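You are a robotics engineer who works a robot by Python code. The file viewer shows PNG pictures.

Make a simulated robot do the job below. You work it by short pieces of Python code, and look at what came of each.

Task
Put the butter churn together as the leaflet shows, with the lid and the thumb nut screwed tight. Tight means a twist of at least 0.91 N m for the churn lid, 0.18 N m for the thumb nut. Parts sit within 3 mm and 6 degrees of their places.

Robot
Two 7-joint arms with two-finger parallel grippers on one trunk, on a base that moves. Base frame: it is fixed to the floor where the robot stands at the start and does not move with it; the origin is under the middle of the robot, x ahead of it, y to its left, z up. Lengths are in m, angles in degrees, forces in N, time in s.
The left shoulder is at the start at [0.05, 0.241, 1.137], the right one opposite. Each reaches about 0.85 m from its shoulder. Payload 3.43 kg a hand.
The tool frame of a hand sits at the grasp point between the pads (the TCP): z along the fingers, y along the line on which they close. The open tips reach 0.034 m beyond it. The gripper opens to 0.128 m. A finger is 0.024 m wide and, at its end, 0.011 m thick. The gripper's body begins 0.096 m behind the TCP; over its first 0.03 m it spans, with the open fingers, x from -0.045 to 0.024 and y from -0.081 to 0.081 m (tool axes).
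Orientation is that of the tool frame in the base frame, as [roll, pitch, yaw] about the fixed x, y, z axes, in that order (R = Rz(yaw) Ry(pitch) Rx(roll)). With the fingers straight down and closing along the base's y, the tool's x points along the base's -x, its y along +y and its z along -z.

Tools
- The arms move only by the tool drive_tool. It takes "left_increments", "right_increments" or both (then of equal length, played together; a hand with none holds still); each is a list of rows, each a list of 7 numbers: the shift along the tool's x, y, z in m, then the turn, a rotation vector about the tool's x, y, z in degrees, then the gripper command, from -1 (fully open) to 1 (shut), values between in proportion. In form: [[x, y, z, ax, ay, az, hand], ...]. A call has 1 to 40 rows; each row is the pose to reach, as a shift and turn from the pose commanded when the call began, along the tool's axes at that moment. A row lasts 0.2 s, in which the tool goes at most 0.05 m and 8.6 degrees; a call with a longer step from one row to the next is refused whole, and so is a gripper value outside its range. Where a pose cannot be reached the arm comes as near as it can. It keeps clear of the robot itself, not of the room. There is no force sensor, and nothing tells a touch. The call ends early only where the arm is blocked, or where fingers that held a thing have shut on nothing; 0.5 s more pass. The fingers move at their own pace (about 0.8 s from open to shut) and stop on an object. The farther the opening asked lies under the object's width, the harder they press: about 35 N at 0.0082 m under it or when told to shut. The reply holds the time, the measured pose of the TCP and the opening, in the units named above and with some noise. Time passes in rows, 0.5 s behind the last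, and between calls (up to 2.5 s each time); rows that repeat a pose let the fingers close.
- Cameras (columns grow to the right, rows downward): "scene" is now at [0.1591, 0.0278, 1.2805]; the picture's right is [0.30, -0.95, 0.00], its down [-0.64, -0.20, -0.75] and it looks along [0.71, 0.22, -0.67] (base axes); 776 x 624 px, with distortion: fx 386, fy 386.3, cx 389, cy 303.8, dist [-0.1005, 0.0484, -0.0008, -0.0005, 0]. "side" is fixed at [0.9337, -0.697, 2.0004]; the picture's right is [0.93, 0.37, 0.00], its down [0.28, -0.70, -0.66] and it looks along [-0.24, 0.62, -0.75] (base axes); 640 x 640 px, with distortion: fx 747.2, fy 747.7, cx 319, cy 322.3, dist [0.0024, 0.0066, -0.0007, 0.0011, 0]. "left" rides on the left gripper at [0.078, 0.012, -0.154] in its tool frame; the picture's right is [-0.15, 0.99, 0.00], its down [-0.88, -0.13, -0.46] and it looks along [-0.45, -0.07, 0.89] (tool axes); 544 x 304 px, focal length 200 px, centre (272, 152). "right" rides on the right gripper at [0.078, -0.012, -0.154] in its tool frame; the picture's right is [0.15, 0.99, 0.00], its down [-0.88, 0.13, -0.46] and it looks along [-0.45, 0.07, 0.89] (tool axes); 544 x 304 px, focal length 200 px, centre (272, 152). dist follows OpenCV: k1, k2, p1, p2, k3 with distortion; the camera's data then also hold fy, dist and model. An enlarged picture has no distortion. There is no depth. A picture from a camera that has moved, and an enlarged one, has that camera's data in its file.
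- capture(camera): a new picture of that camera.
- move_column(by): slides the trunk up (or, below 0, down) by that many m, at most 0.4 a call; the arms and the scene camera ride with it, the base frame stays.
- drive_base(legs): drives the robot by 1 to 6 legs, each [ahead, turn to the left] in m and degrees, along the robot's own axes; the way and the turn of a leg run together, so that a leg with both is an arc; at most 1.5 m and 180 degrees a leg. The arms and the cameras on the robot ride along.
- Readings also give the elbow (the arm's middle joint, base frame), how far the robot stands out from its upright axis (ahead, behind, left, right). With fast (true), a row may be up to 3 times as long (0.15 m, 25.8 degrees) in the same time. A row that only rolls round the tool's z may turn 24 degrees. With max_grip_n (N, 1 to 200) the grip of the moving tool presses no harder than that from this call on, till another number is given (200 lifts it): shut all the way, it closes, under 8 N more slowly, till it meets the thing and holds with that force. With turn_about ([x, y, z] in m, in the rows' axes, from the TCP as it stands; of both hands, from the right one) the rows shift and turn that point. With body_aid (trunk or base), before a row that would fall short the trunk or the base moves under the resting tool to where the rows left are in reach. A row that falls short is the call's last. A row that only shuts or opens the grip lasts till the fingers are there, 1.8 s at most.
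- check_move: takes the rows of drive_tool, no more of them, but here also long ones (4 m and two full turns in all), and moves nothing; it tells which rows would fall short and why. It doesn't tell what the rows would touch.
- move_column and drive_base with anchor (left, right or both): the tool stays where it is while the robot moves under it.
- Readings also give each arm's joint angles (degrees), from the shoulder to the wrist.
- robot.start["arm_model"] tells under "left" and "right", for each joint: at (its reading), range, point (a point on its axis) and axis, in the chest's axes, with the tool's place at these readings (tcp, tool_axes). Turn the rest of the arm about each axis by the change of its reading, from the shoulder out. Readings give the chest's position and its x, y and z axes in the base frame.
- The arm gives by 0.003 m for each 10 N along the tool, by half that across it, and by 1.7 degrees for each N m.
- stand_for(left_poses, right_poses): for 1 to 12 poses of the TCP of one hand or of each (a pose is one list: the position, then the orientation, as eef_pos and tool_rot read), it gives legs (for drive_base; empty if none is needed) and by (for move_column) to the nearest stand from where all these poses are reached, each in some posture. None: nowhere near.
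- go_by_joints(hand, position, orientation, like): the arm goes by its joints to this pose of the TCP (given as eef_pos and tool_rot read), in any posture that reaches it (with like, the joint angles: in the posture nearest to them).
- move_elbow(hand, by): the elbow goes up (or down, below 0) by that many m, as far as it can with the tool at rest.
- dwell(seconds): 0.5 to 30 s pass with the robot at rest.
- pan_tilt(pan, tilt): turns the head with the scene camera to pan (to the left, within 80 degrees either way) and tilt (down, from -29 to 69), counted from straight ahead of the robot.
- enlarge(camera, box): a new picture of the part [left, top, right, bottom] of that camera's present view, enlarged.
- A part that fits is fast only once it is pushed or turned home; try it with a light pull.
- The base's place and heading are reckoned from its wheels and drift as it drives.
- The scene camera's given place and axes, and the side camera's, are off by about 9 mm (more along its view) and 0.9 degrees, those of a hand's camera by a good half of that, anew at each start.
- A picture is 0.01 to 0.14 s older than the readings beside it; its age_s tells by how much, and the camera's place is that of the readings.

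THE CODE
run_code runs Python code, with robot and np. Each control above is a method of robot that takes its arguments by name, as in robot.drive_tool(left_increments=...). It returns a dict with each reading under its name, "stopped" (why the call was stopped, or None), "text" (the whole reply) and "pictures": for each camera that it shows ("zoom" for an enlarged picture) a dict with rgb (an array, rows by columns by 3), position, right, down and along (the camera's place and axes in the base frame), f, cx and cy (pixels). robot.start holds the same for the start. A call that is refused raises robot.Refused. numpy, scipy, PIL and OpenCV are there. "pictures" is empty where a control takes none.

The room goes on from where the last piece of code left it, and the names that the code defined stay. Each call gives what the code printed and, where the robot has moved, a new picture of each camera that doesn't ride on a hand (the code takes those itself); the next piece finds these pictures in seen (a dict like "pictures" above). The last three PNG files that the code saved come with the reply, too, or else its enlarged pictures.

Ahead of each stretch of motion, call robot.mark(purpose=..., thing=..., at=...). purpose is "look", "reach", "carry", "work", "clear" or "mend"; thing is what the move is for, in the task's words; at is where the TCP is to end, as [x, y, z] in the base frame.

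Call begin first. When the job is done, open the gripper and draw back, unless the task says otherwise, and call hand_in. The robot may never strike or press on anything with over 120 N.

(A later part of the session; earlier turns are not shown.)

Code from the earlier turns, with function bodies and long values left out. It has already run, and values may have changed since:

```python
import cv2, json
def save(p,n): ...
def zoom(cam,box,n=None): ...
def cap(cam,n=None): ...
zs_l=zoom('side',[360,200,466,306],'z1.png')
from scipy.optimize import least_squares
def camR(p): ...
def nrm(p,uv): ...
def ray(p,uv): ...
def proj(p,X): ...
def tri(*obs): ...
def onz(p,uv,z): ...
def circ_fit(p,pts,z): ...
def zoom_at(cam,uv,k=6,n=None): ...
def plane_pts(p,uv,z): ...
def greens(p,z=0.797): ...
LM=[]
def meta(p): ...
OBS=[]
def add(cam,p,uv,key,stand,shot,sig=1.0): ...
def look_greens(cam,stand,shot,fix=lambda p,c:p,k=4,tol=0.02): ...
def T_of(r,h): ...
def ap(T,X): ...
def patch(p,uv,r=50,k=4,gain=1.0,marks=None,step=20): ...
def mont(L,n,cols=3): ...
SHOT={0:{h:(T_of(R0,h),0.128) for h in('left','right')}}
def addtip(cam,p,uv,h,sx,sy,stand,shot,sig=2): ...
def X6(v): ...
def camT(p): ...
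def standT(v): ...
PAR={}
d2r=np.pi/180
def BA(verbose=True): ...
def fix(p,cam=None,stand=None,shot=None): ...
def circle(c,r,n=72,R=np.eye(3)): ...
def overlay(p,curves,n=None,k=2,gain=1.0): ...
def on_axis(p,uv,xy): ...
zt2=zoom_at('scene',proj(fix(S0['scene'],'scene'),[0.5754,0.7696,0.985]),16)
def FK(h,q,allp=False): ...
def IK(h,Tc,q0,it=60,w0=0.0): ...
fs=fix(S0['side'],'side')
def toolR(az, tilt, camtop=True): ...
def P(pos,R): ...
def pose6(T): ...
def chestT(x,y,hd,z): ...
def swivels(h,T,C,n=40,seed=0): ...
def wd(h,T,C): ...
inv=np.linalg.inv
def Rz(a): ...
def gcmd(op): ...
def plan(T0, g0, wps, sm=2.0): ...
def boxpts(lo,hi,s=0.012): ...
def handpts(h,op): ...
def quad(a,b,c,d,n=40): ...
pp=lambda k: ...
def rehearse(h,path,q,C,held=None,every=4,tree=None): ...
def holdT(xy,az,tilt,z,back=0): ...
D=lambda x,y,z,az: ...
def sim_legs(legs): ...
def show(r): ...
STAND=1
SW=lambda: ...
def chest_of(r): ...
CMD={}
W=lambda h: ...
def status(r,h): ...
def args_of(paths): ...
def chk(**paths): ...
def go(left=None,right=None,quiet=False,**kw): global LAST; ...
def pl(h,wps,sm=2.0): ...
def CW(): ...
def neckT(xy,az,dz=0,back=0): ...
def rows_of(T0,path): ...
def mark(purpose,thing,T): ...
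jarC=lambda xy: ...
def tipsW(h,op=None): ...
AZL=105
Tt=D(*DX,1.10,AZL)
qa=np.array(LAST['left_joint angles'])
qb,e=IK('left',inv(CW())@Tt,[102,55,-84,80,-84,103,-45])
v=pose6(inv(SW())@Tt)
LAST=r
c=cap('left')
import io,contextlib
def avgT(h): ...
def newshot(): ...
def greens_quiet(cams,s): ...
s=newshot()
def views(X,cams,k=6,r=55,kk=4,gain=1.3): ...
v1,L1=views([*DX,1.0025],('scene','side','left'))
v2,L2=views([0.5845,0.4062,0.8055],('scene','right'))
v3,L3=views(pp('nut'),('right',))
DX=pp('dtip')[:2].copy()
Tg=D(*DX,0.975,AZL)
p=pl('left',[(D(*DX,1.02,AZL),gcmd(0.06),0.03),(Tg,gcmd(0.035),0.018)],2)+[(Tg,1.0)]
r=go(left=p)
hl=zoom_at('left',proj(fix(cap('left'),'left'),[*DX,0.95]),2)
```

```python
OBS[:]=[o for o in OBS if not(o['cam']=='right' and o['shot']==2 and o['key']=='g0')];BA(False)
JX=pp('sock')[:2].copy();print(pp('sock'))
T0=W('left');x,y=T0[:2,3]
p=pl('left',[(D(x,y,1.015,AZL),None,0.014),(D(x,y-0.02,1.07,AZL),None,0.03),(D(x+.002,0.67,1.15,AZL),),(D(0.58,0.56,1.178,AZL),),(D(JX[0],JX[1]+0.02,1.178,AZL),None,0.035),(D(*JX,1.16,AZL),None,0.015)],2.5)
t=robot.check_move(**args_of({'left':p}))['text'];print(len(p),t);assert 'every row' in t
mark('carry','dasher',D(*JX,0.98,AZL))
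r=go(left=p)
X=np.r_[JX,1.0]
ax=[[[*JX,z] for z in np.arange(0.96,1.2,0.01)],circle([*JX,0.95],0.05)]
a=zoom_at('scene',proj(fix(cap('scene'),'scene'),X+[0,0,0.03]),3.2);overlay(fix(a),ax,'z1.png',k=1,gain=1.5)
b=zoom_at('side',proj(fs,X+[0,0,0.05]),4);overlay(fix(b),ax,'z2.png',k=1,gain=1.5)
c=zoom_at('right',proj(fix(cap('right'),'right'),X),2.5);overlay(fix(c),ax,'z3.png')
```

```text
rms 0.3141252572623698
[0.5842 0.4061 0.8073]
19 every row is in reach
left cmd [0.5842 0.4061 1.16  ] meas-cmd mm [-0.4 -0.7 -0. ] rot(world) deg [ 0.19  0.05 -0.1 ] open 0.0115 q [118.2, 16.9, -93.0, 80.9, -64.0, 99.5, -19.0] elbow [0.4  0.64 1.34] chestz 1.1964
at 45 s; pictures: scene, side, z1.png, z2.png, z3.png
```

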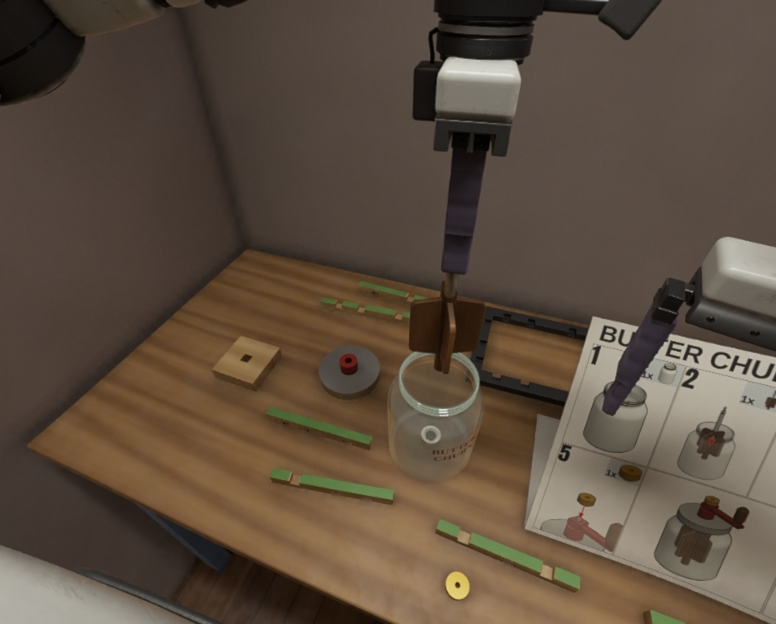

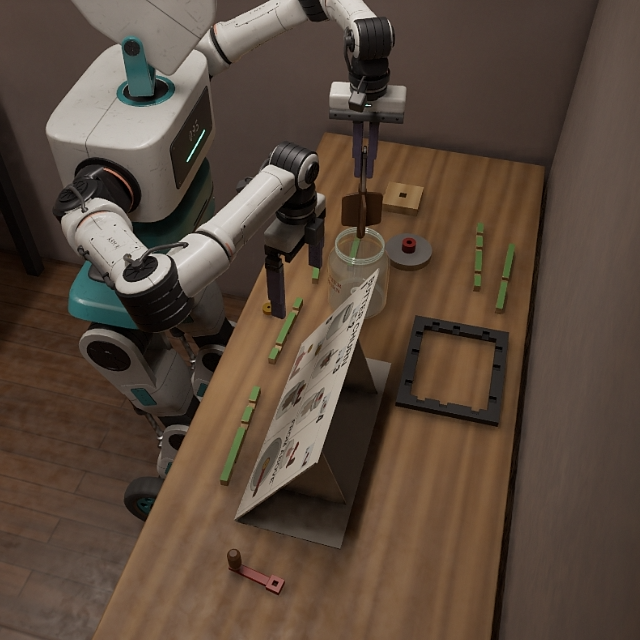

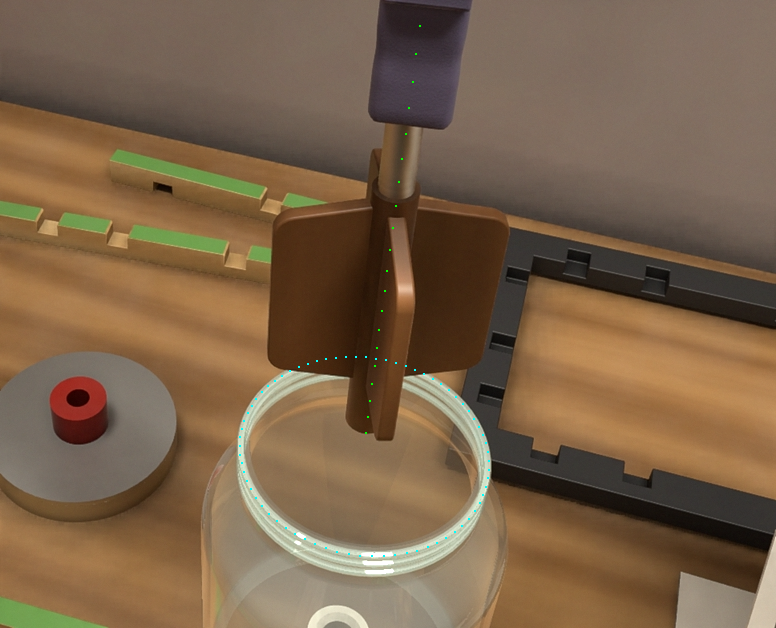

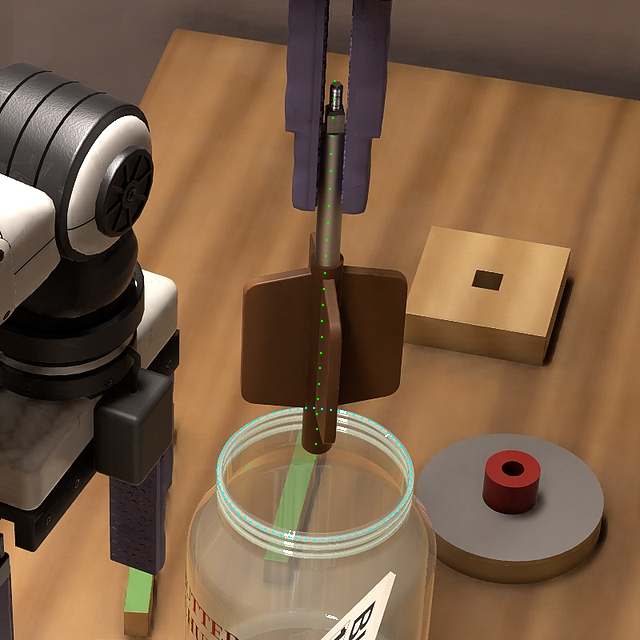

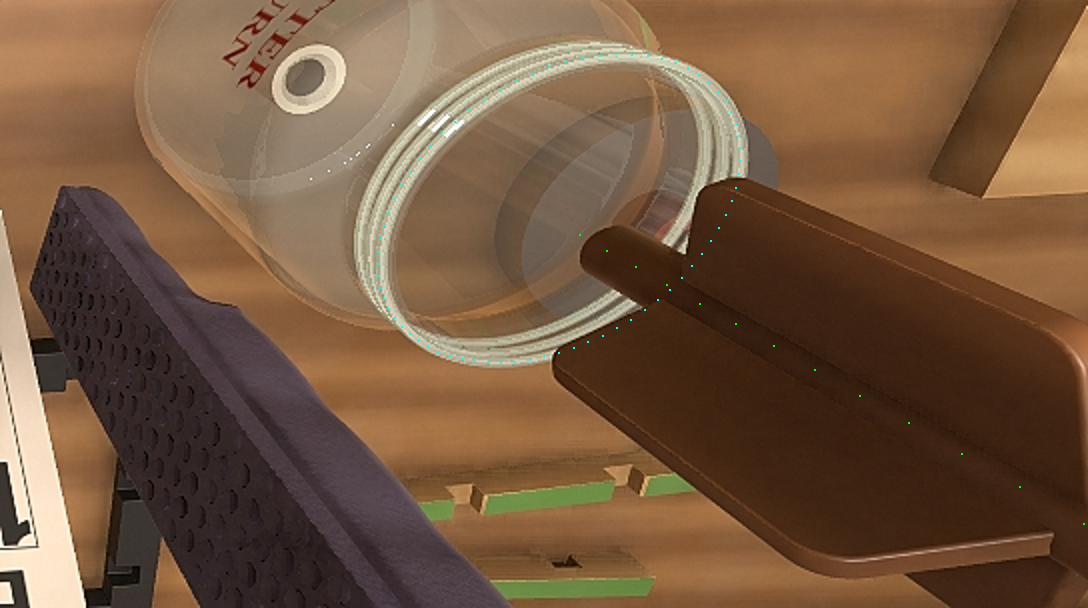

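```python
TX=JX+[-0.0004,0.0]
p=pl('left',[(D(*TX,1.11,AZL),None,0.018),(D(*TX,1.004,AZL),None,0.025)],2.5)
r=go(left=p)
X=np.r_[JX,0.815]
ax=[[[*JX,z] for z in np.arange(0.8073,0.86,0.005)],circle([*JX,0.8073],0.0151),circle([*JX,0.811],0.0075,36)]
a=zoom_at('scene',proj(fix(cap('scene'),'scene'),X),8);overlay(fix(a),ax,'z1.png',k=1,gain=1.5)
c=zoom_at('right',proj(fix(cap('right'),'right'),X),7);overlay(fix(c),ax,'z3.png')
```

```text
left cmd [0.5838 0.4061 1.004 ] meas-cmd mm [-0.2 -0.1  0. ] rot(world) deg [ 0.17  0.15 -0.1 ] open 0.0115 q [105.1, 19.7, -101.6, 92.7, -76.0, 83.3, -13.8] elbow [0.42 0.66 1.27] chestz 1.1976
at 47 s; pictures: scene, side, z1.png, z3.png
```

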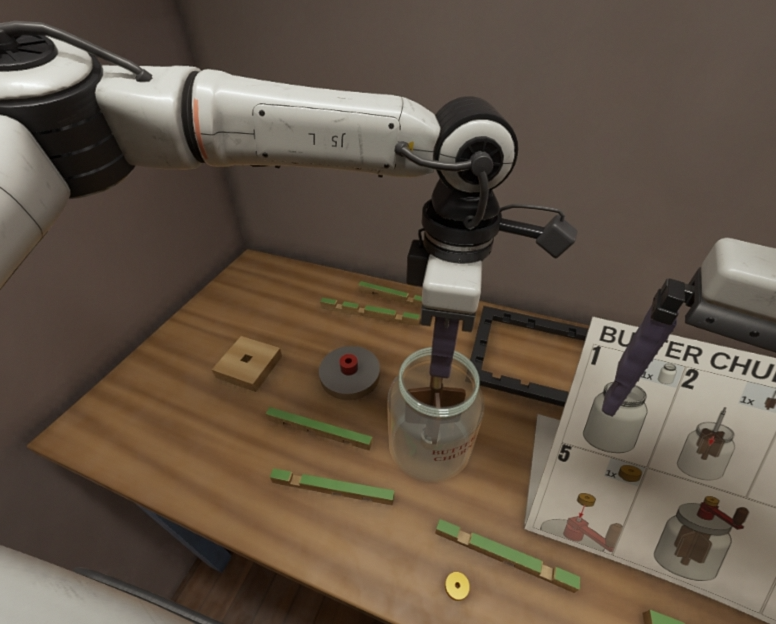

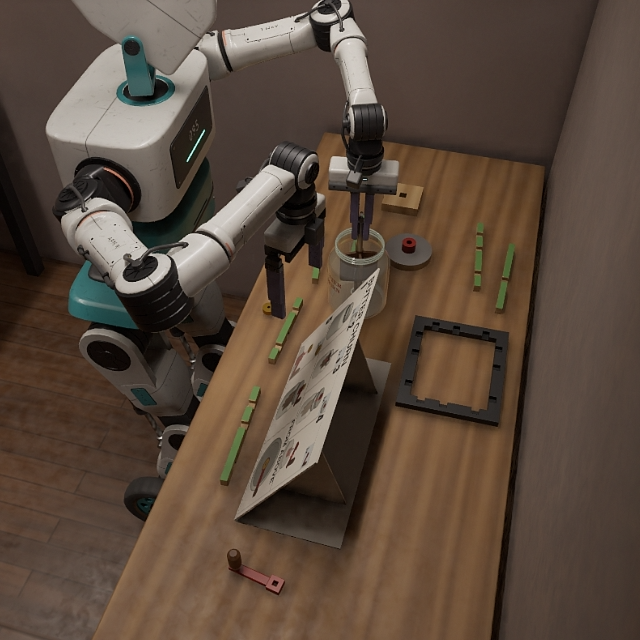

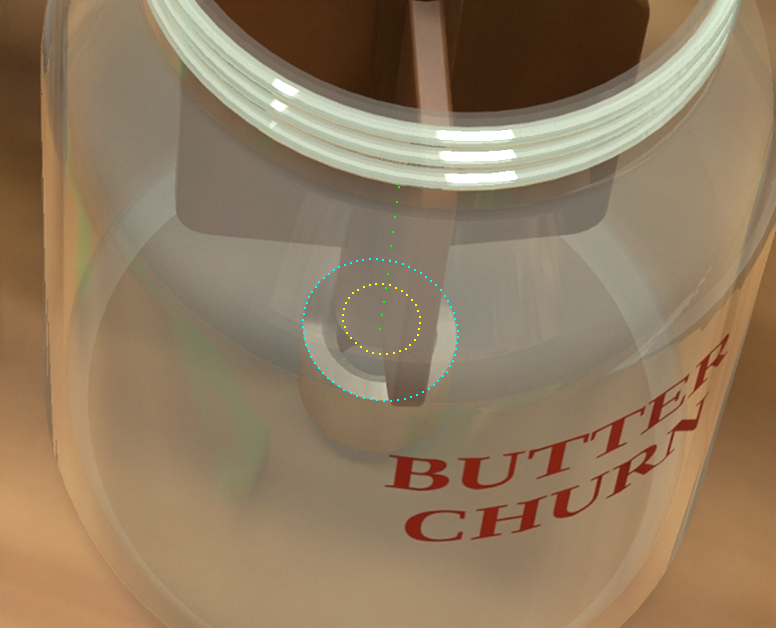

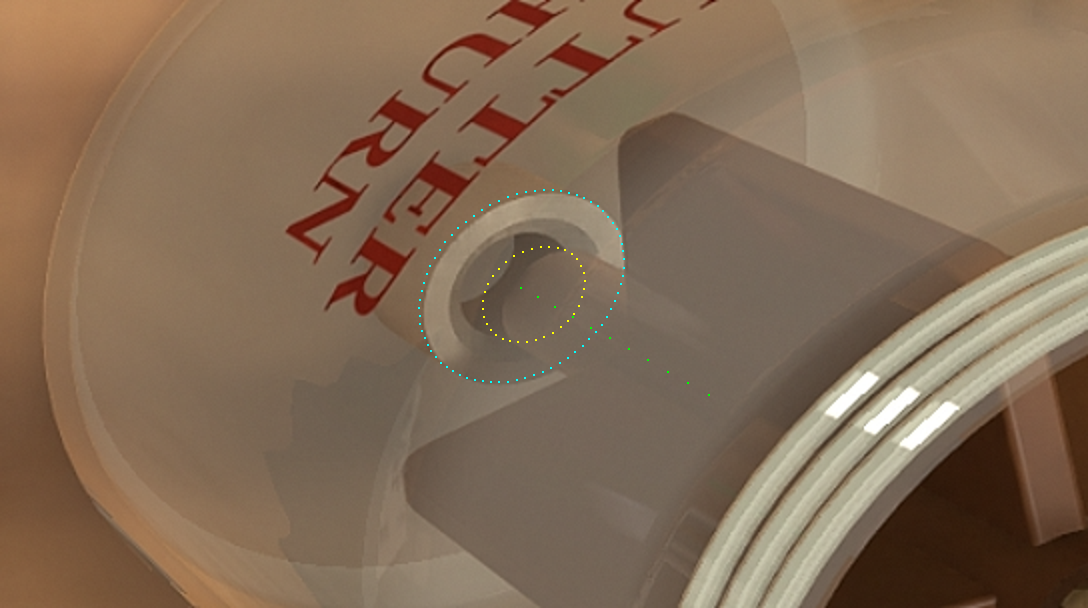

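```python
mark('work','dasher',D(*TX,0.975,AZL))
p=pl('left',[(D(*TX,0.984,AZL),None,0.006),(D(*TX,0.975,AZL),None,0.003)],1.5)
r=go(left=p)
def camtcp(h):
    c=cap(h);T=T_of(LAST,h);pc=c['position']-T[:3,:3]@[0.078,0.012 if h=='left' else -0.012,-0.154];F=chest_of(LAST)@FK(h,LAST[h+'_joint angles'])
    print(h,'cam-cmd',((pc-CMD[h][:3,3])*1e3).round(1),'fk-cmd',((F[:3,3]-CMD[h][:3,3])*1e3).round(1))
camtcp('left')
v,L=views([*JX,1.003],('side',));
a=zoom_at('scene',proj(fix(cap('scene'),'scene'),X),8);overlay(fix(a),ax[:2],'z1.png',k=1,gain=1.5)
c=zoom_at('right',proj(fix(cap('right'),'right'),X),7);overlay(fix(c),ax[:2],'z3.png');mont(L,'z2.png')
```

```text
left cmd [0.5838 0.4061 0.975 ] meas-cmd mm [ 1.5 -1.5  4.6] rot(world) deg [ 0.29  0.08 -0.1 ] open 0.0115 q [102.7, 19.3, -103.0, 92.8, -78.4, 81.2, -13.3] elbow [0.42 0.66 1.26] chestz 1.1971
left cam-cmd [0.9 1.  4.5] fk-cmd [ 0.4 -1.3  4.3]
side [320.9 320.7];
at 49 s; pictures: scene, side, z1.png, z3.png, z2.png
```

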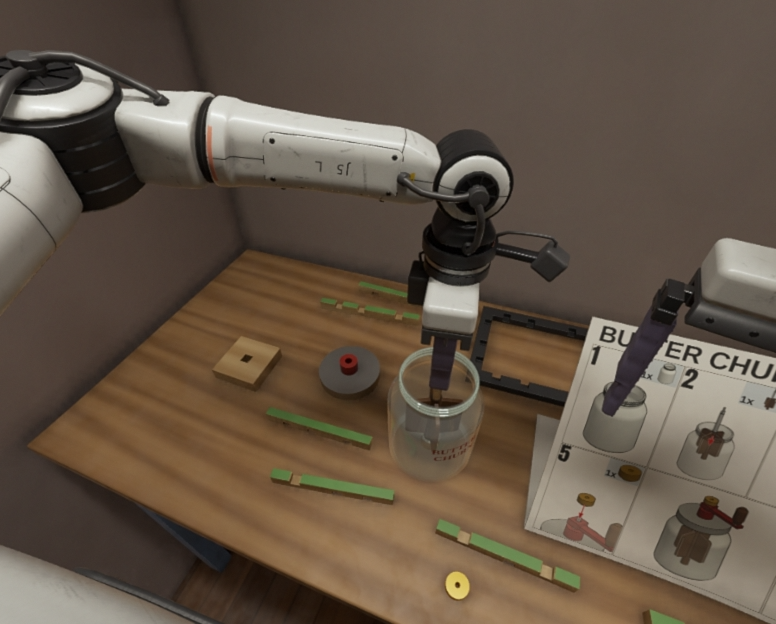

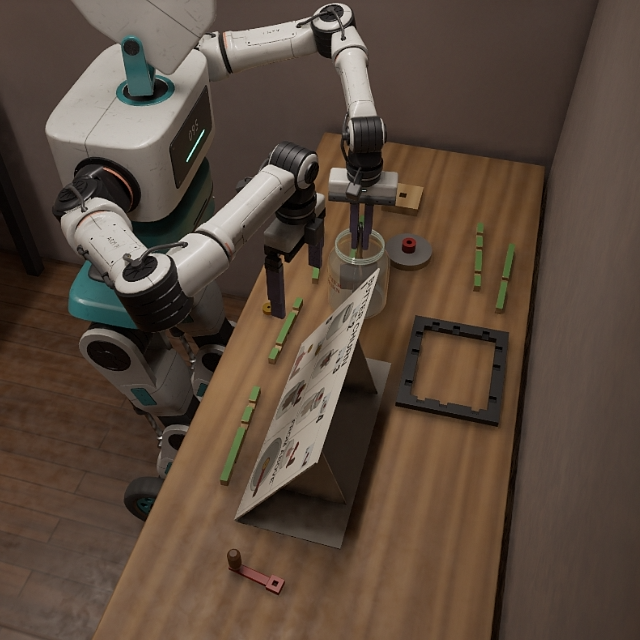

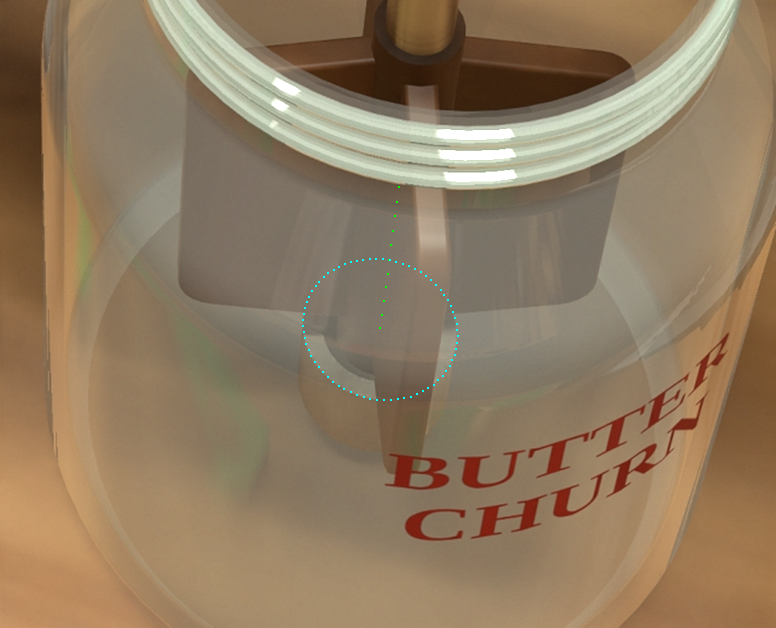

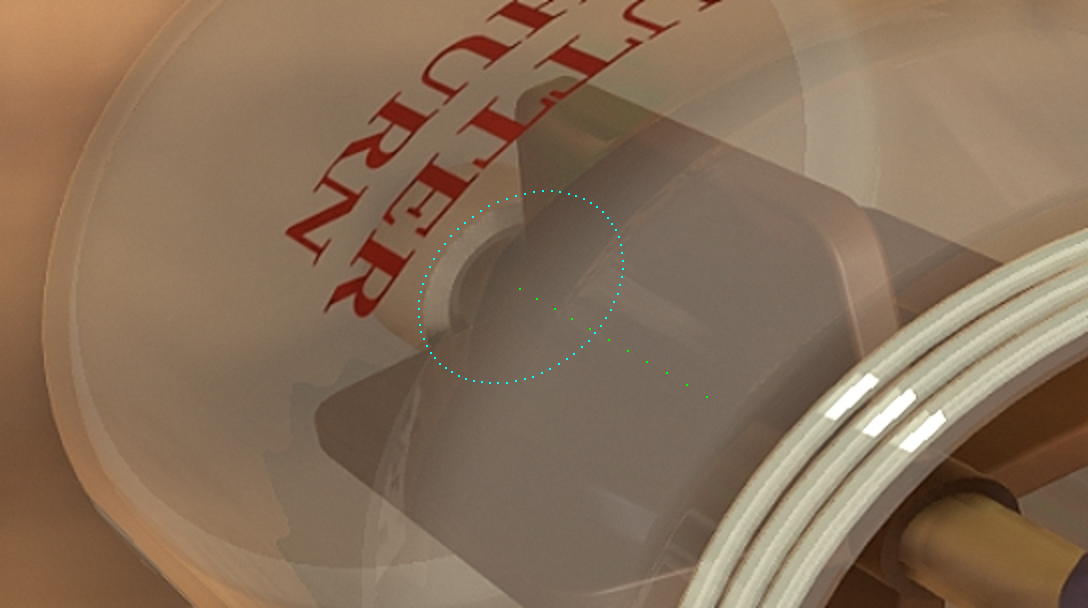

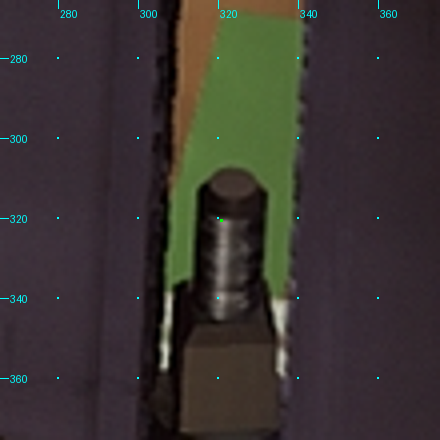

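```python
def shift(pa,pb,uv,r=14,s=20):
    u,v=int(uv[0]),int(uv[1]);A=pa['rgb'][v-r:v+r,u-r:u+r].astype(np.float32);B=pb['rgb'][v-r-s:v+r+s,u-r-s:u+r+s].astype(np.float32)
    M=cv2.matchTemplate(B,A,cv2.TM_CCOEFF_NORMED);y,x=np.unravel_index(M.argmax(),M.shape)
    if 0<x<2*s and 0<y<2*s:
        f=lambda a,b,c:0.5*(a-c)/(a-2*b+c);return np.array([x-s+f(*M[y,x-1:x+2]),y-s+f(*M[y-1:y+2,x]),M.max()]).round(2)
    return np.array([x-s,y-s,M.max()])
uvS=proj(fs,[*JX,1.003]);s0=v['side'];rimuv=proj(fix(s0),[JX[0]+0.035,JX[1]-0.035,0.945])
r=go(left=pl('left',[(D(*TX,0.9715,AZL),None,0.002)],1));camtcp('left');s1=zoom_at('side',uvS)
print('press: tip',shift(s0,s1,(323,322),12),'rim',shift(s0,s1,rimuv,30))
r=go(left=pl('left',[(D(*TX,0.9825,AZL),None,0.004)],1));camtcp('left');s2=zoom_at('side',uvS)
print('pull: tip',shift(s0,s2,(323,322),12),'rim',shift(s0,s2,rimuv,30))
print('px per mm z',proj(fix(s0),[*JX,1.004])-proj(fix(s0),[*JX,1.003]))
mont([patch(q,(322,430),200,1,1.5,step=100) for q in(s0,s1,s2)],'z1.png')
```

```text
left cmd [0.5838 0.4061 0.9715] meas-cmd mm [ 1.3 -1.8  8.1] rot(world) deg [ 0.29  0.08 -0.1 ] open 0.0115 q [102.6, 19.2, -103.0, 92.8, -78.5, 81.2, -13.2] elbow [0.42 0.66 1.26] chestz 1.1971
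left cam-cmd [0.5 0.6 7.9] fk-cmd [-0.1 -2.   7.2]
press: tip [-0.78  1.2   0.94] rim [0.01 0.01 1.  ]
left cmd [0.5838 0.4061 0.9825] meas-cmd mm [ 0.6 -0.2 -1. ] rot(world) deg [ 0.12 -0.07 -0.1 ] open 0.0115 q [103.0, 19.6, -102.6, 93.1, -78.1, 81.5, -13.3] elbow [0.43 0.66 1.26] chestz 1.1974
left cam-cmd [0.2 0.4 0.1] fk-cmd [-0.2 -1.5  0.9]
pull: tip [-0.11 -9.06  0.96] rim [0.01 0.01 0.99]
px per mm z [ 0.1217 -2.2694]
at 51 s; pictures: scene, side, z1.png
```

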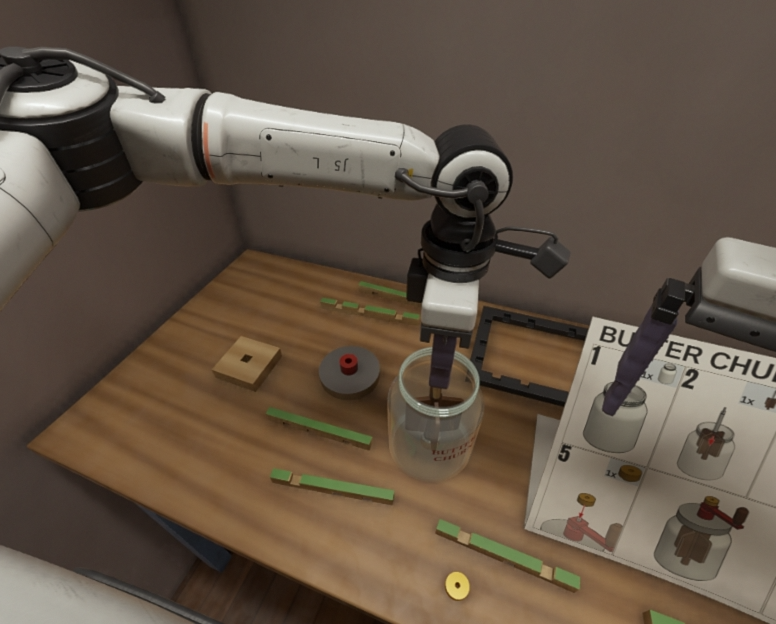

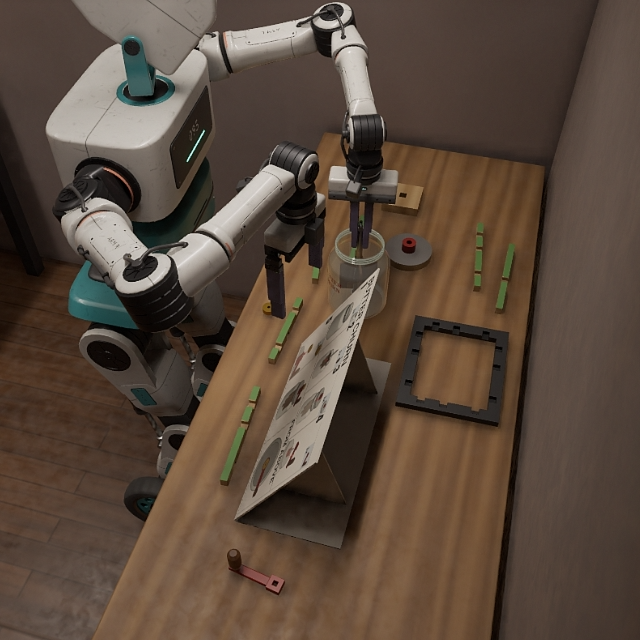

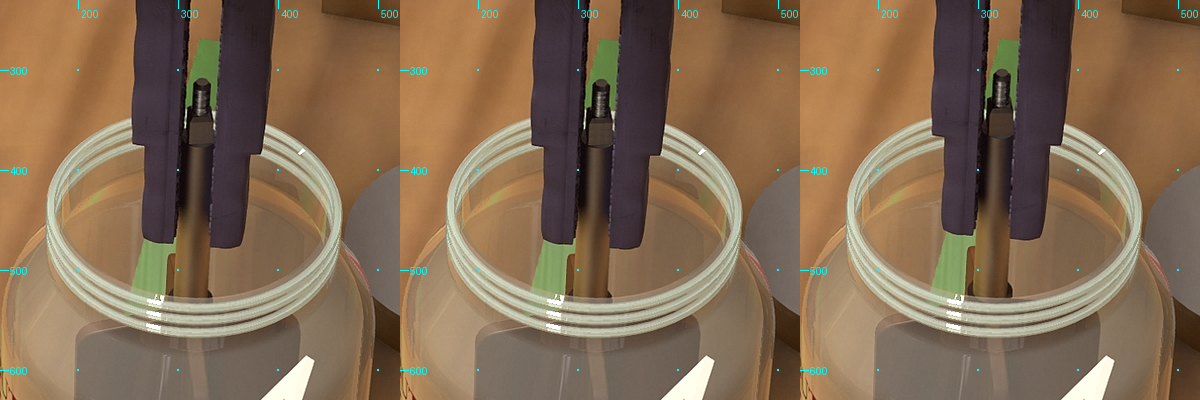

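```python
mark('work','dasher',D(*TX,0.9795,AZL))
p=pl('left',[(D(*TX,1.004,AZL),None,0.008)],1.5)
p+=plan(p[-1][0],1.0,[(D(*TX,0.984,AZL),None,0.007),(D(*TX,0.9725,AZL),None,0.003)],1.5)
r=go(left=p);camtcp('left');s3=zoom_at('side',uvS)
print('press: tip',shift(s0,s3,(323,322),12),'rim',shift(s0,s3,rimuv,30))
r=go(left=pl('left',[(D(*TX,0.979,AZL),None,0.003)],1));camtcp('left');s4=zoom_at('side',uvS)
print('unload: tip',shift(s0,s4,(323,322),12),'rim',shift(s0,s4,rimuv,30))
```

```text
left cmd [0.5838 0.4061 0.9725] meas-cmd mm [0.2 0.2 6.8] rot(world) deg [ 0.1   0.03 -0.1 ] open 0.0115 q [102.8, 19.4, -103.4, 92.9, -78.1, 80.7, -13.4] elbow [0.43 0.66 1.26] chestz 1.1985
left cam-cmd [0.8 1.3 6.2] fk-cmd [-0.6 -0.8  6.9]
press: tip [-0.19 -0.95  0.96] rim [0.02 0.01 1.  ]
left cmd [0.5838 0.4061 0.979 ] meas-cmd mm [0.3 0.1 0.7] rot(world) deg [ 0.22 -0.05 -0.1 ] open 0.0115 q [103.0, 19.4, -103.3, 93.1, -78.1, 80.8, -13.3] elbow [0.43 0.66 1.26] chestz 1.1979
left cam-cmd [0.9 1.4 0.2] fk-cmd [ 0.  -1.1  1. ]
unload: tip [-0.22 -0.94  0.95] rim [0.03 0.01 1.  ]
at 56 s; pictures: scene, side, 219_zoom.png, 222_zoom.png
```

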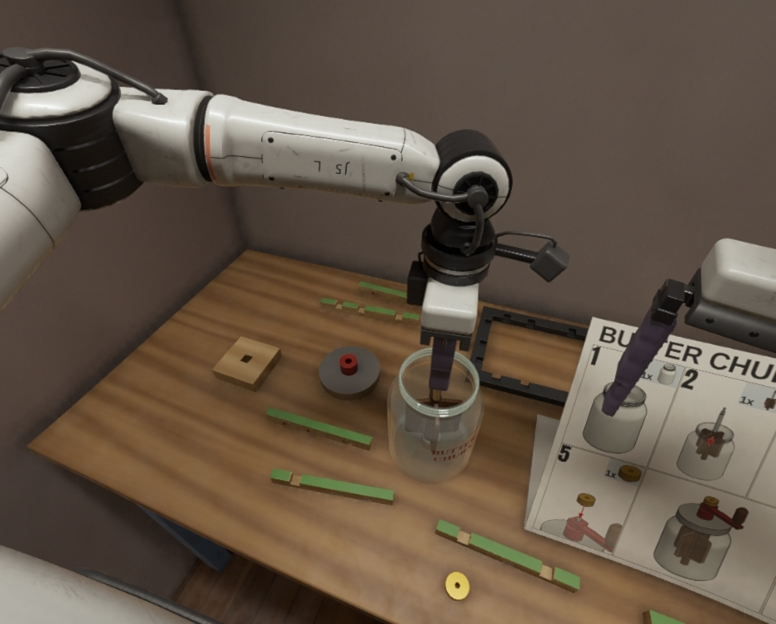

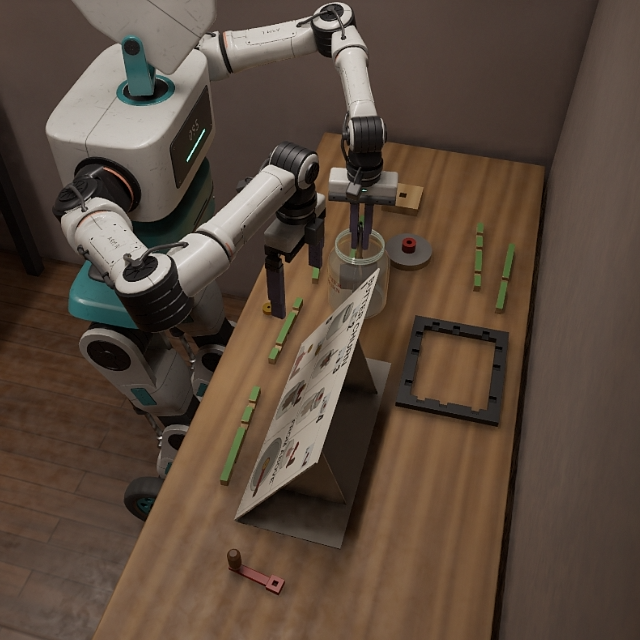

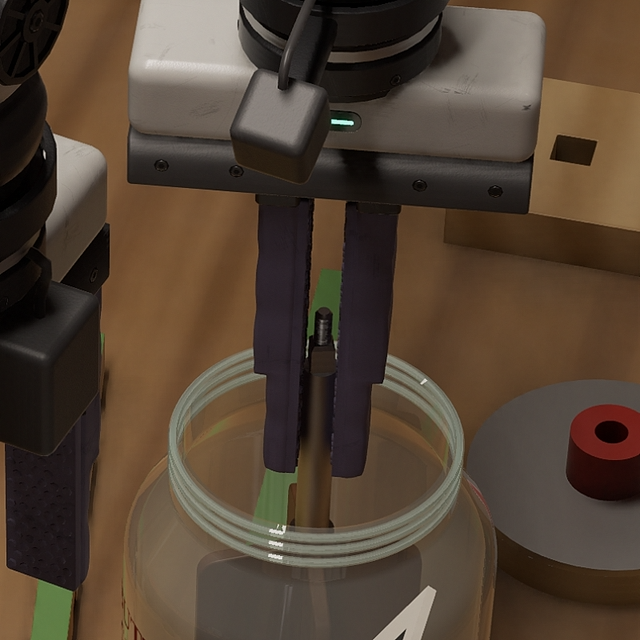

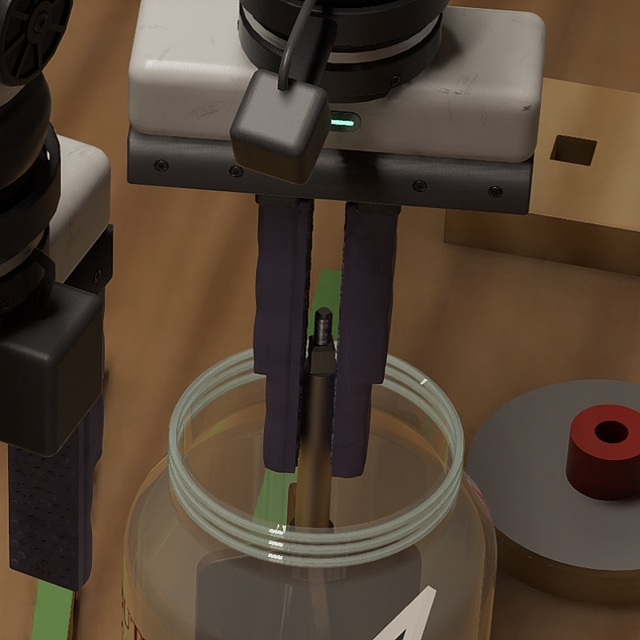

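```python
LX=pp('lid')[:2].copy();print(pp('lid'))
T0=W('left')
mark('clear','dasher',D(*TX,1.06,AZL))
p=[(T0,gcmd(0.018)),(T0,gcmd(0.036))]+plan(T0,gcmd(0.036),[(D(*TX,1.06,AZL),None,0.025)],2)
r=go(left=p)
s5=zoom_at('side',uvS);print('released: tip',shift(s4,s5,(323,322),8))
mark('reach','churn lid',D(*LX,0.834,AZL))
p=pl('left',[(D(0.61,0.49,1.06,AZL),gcmd(0.05)),(D(LX[0]-0.005,LX[1]-0.012,0.99,AZL),gcmd(0.062)),(D(*LX,0.875,AZL),None,0.035)],2.5)
r=go(left=p)
v1,L1=views([*JX,1.007],('scene','side','right'))
v2,L2=views(pp('lid'),('scene','left'),r=110,kk=2)
mont(L1+L2,'z1.png')
```

```text
[0.646  0.5896 0.8187]
left cmd [0.5838 0.4061 1.06  ] meas-cmd mm [1.2 0.3 0.2] rot(world) deg [ 0.12 -0.07 -0.1 ] open 0.0361 q [109.6, 19.5, -97.7, 90.2, -71.6, 89.2, -15.2] elbow [0.42 0.65 1.3 ] chestz 1.198
released: tip [-1.22 -0.3   0.88]
left cmd [0.646  0.5896 0.875 ] meas-cmd mm [ 1.  -1.6 -0.1] rot(world) deg [-0.07 -0.12 -0.2 ] open 0.0603 q [90.3, 34.0, -106.9, 76.1, -85.7, 73.7, -43.2] elbow [0.39 0.72 1.19] chestz 1.1974
scene [382.3 308.9]; side [321.4 320.6]; right [272.1 153.4]; 
scene [390.9 308.2]; left [271.3 151.4];
at 61 s; pictures: scene, side, z1.png
```

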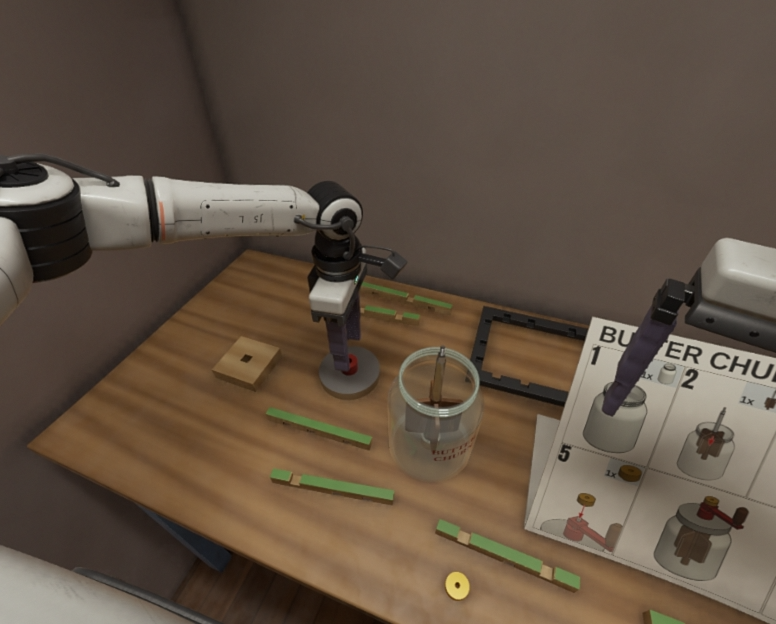

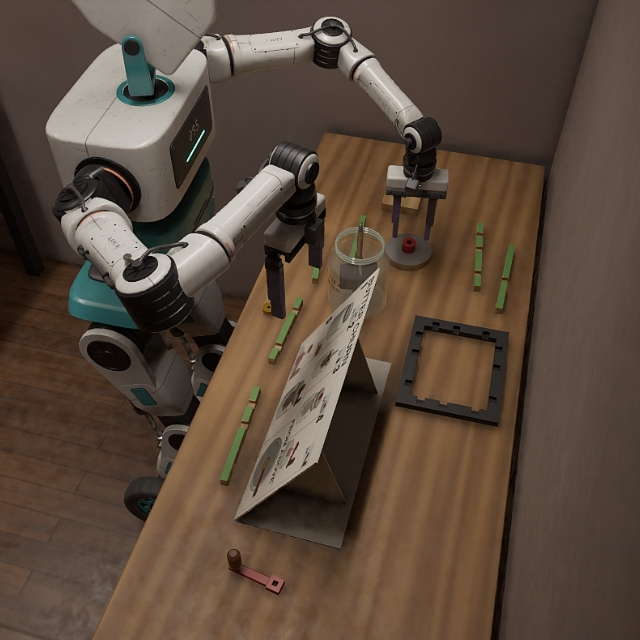

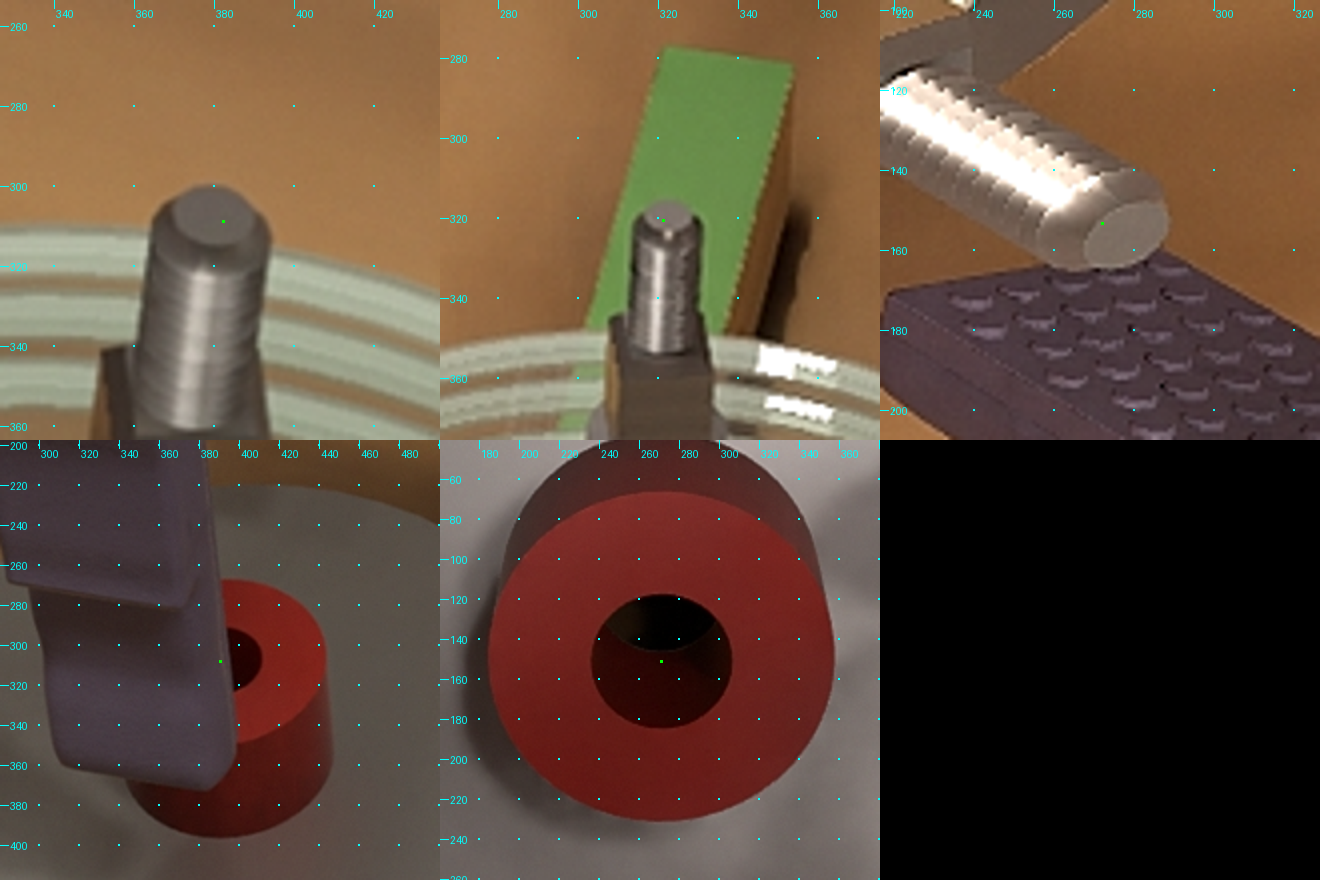

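```python
s=newshot();greens_quiet(('scene','right'),s)
OBS[:]=[o for o in OBS if not(o['shot']==s and o['key']=='g0' and o['cam']=='right')]
add('scene',v1['scene'],(379.8,307.3),'tip2',1,s,0.6);add('side',v1['side'],(322.5,319.3),'tip2',1,s,0.5);add('right',v1['right'],(277.8,155.7),'tip2',1,s,0.6)
add('left',v2['left'],(271.3,151.3),'lid',1,s,0.6)
BA(False);TIP=pp('tip2').copy();LX=pp('lid')[:2].copy();print(TIP,pp('sock'),pp('lid'))
fl=fix(zs_l,'side');print('lid top z',on_axis(fl,(293,298),LX))
Tg=D(LX[0]-0.0003,LX[1]+0.0004,0.8335,AZL)
p=pl('left',[(Tg,gcmd(0.052),0.012)],1.5)+[(Tg,1.0)]
r=go(left=p)
vg,Lg=views(pp('lid'),('left',),r=110,kk=2)
assert 0.028<r['left_opening']<0.035
x,y=Tg[:2,3]
mark('carry','churn lid',D(*TIP[:2],0.99,AZL))
p=pl('left',[(D(x,y,0.87,AZL),None,0.018),(D(x-0.003,y-0.008,1.0,AZL),),(D(0.625,0.525,1.085,AZL),),(D(TIP[0]+0.005,TIP[1]+0.015,1.085,AZL),None,0.03),(D(*TIP[:2],1.07,AZL),None,0.012)],2.5)
r=go(left=p)
vh,Lh=views(ap(W('left'),[0,0,0.0148]),('left','side','right','scene'),r=110,kk=2)
mont(Lg+Lh,'z1.png')
```

```text
added [('sc', 'g0'), ('sc', 'g1'), ('sc', 'g2'), ('sc', 'g5'), ('sc', 'g6'), ('sc', 'g7'), ('sc', 'g8'), ('sc', 'g9'), ('sc', 'g10'), ('sc', 'g11'), ('ri', 'g0'), ('ri', 'g1'), ('ri', 'g2'), ('ri', 'g3'), ('ri', 'g4'), ('ri', 'g6'), ('ri', 'g10'), ('ri', 'g9'), ('ri', 'g12'), ('ri', 'g11'), ('ri', 'g13'), ('ri', 'g14')]
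rms 0.5607978426877505
 out scene 3 g5 [-8.5 -1.7]
[0.5843 0.4066 1.0072] [0.5841 0.4061 0.8073] [0.646  0.5896 0.8187]
lid top z (np.float64(0.7963493749452866), np.float64(0.0004580221461847475))
left cmd [0.6457 0.59   0.8335] meas-cmd mm [ 0.3  1.  -0.5] rot(world) deg [-0.03  0.1  -0.2 ] open 0.031 q [87.0, 32.3, -109.6, 73.1, -86.1, 69.0, -44.1] elbow [0.39 0.72 1.18] chestz 1.1973
left [273.  150.8]; 
left cmd [0.5843 0.4066 1.07  ] meas-cmd mm [-0.7 -1.6  0.1] rot(world) deg [-0.   0.  -0.2] open 0.031 q [110.5, 19.4, -97.2, 89.5, -70.7, 90.1, -15.7] elbow [0.41 0.65 1.3 ] chestz 1.1969
left [271.2 152.2]; side [319.4 320.6]; right [365.3 150.4]; scene [383.9 315.2];
at 67 s; pictures: scene, side, z1.png
```

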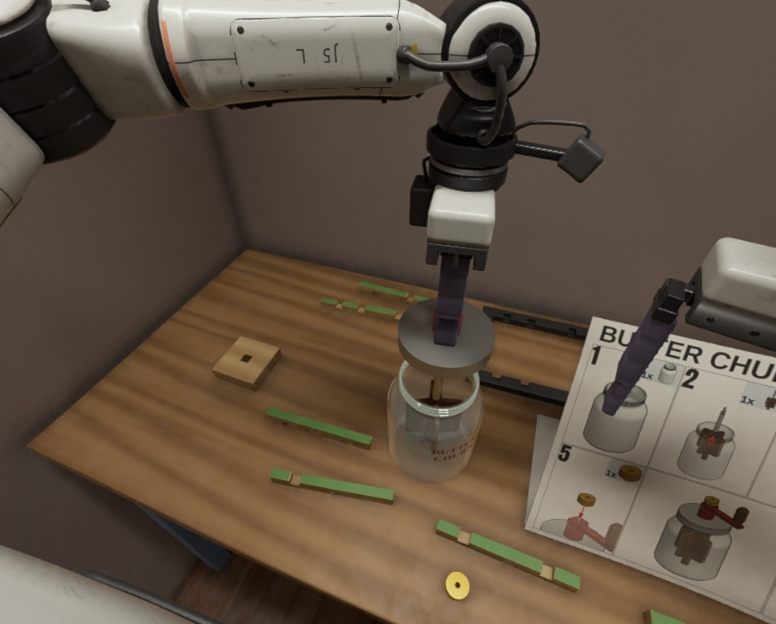

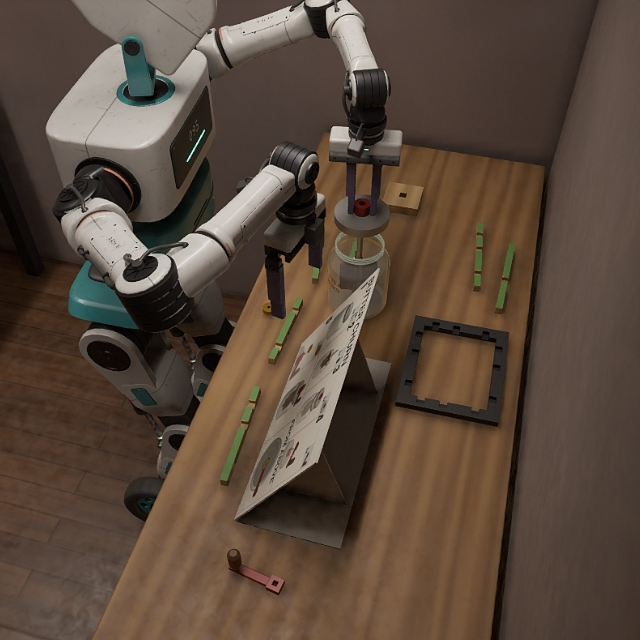

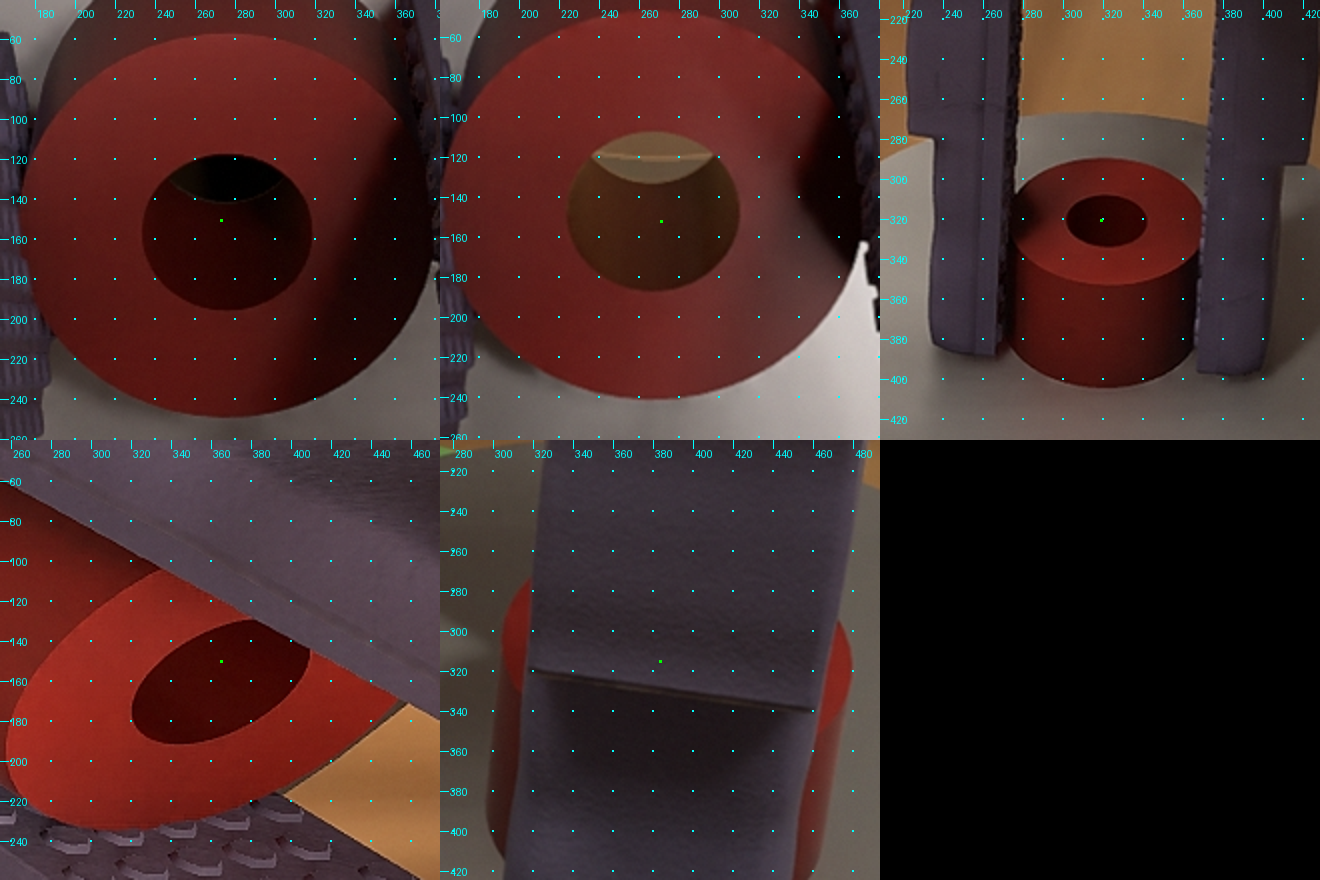

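```python
OBS[:]=[o for o in OBS if not(o['shot']==3 and o['key']=='g5' and o['cam']=='scene')]
BA(False);TIP=pp('tip2').copy()
for i in range(len(LM)): LM[i]=(PAR['p',f'g{i}'].copy(),LM[i][1])
def localize(cam):
    # refine this camera's present pose against the landmarks; returns a fixer
    n=len(OBS)
    with contextlib.redirect_stdout(io.StringIO()): look_greens(cam,STAND,999,fix=fix,tol=0.004)
    oo=OBS[n:];del OBS[n:]
    def res(x):
        PAR['n',cam,999]=x
        return np.r_[np.concatenate([(proj(fix(o['p'],cam,shot=999),pp(o['key']))-o['uv'])/0.4 for o in oo]),x/([.0007]*3+[.07*d2r]*3)]
    sol=least_squares(res,np.zeros(6),x_scale=1e-3,loss='cauchy',f_scale=1.5);x=sol.x.copy()
    print(cam,len(oo),'corr',(x*1e3).round(1),'med res',np.median(np.abs(sol.fun[:-6])).round(2))
    def F(p):
        PAR['n',cam,999]=x;return fix(p,cam,shot=999)
    return F
Fs=localize('scene');Fr=localize('right');Fd=lambda p:fix(p,'side')
X,e=tri((Fd(vh['side']),(321.8,321)),(Fs(vh['scene']),(392.3,312.5)),(Fr(vh['right']),(365.3,160)));print(X,e,X[:2]-TIP[:2])
lidC=lambda X:[circle(X,0.0163),circle(X-[0,0,0.022],0.055),circle(X-[0,0,0.0395],0.055)]
a=zoom_at('scene',proj(fix(cap('scene'),'scene'),X-[0,0,0.04]),5);overlay(Fs(a),lidC(X)+[[[*TIP[:2],z] for z in np.arange(.9,.98,.005)]],'z1.png',k=1,gain=1.5)
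overlay(Fd(vh['side']),lidC(X)+[[[*TIP[:2],z] for z in np.arange(.9,.98,.005)]],'z2.png',k=1,gain=1.5)
```

```text
rms 0.2989254984049368
scene 10 corr [ 0.   0.1 -0.1  0.   0.1 -0.1] med res 0.13
right 8 corr [ 0.2 -0.2  0.2  0.  -0.7  0.1] med res 0.13
[0.5853 0.4055 1.056 ] [0.0002 0.0004 0.0002] [ 0.0009 -0.0011]
at 67 s; pictures: z1.png, z2.png
```

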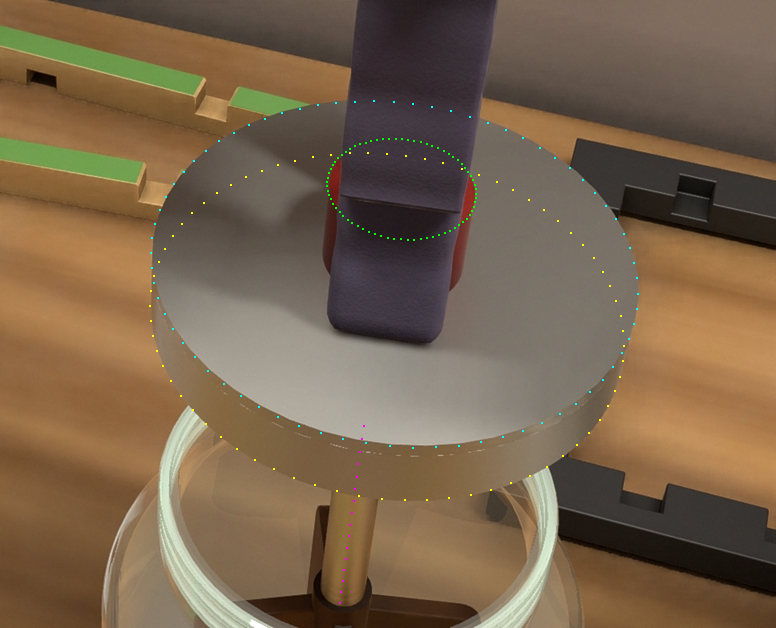

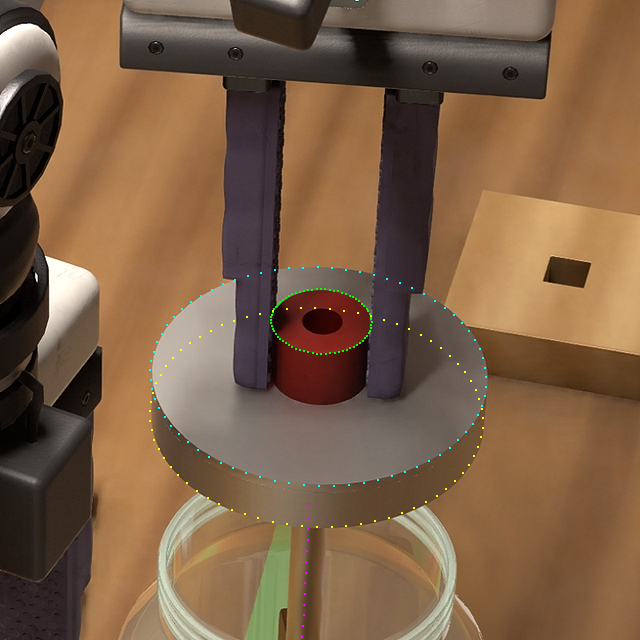

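```python
LT2=W('left')[:2,3]-np.array([0.0010,-0.0010])
p=pl('left',[(D(*LT2,1.05,AZL),None,0.008),(D(*LT2,1.011,AZL),None,0.005)],1.5)
r=go(left=p);camtcp('left')
vh,Lh=views([*TIP[:2],0.997],('left','side','right','scene'),r=110,kk=2)
mont(Lh,'z1.png',2)
```

```text
left cmd [0.5833 0.4076 1.011 ] meas-cmd mm [ 1.  -0.5  0.1] rot(world) deg [-0.   0.  -0.2] open 0.031 q [105.9, 20.0, -101.4, 92.7, -75.3, 83.7, -14.2] elbow [0.42 0.66 1.28] chestz 1.1971
left cam-cmd [0.4 1.9 0.3] fk-cmd [ 1.  -0.4 -0. ]
left [271.4 150.9]; side [321.2 321.3]; right [271.8 151.5]; scene [381.8 310.6];
at 69 s; pictures: scene, side, z1.png
```

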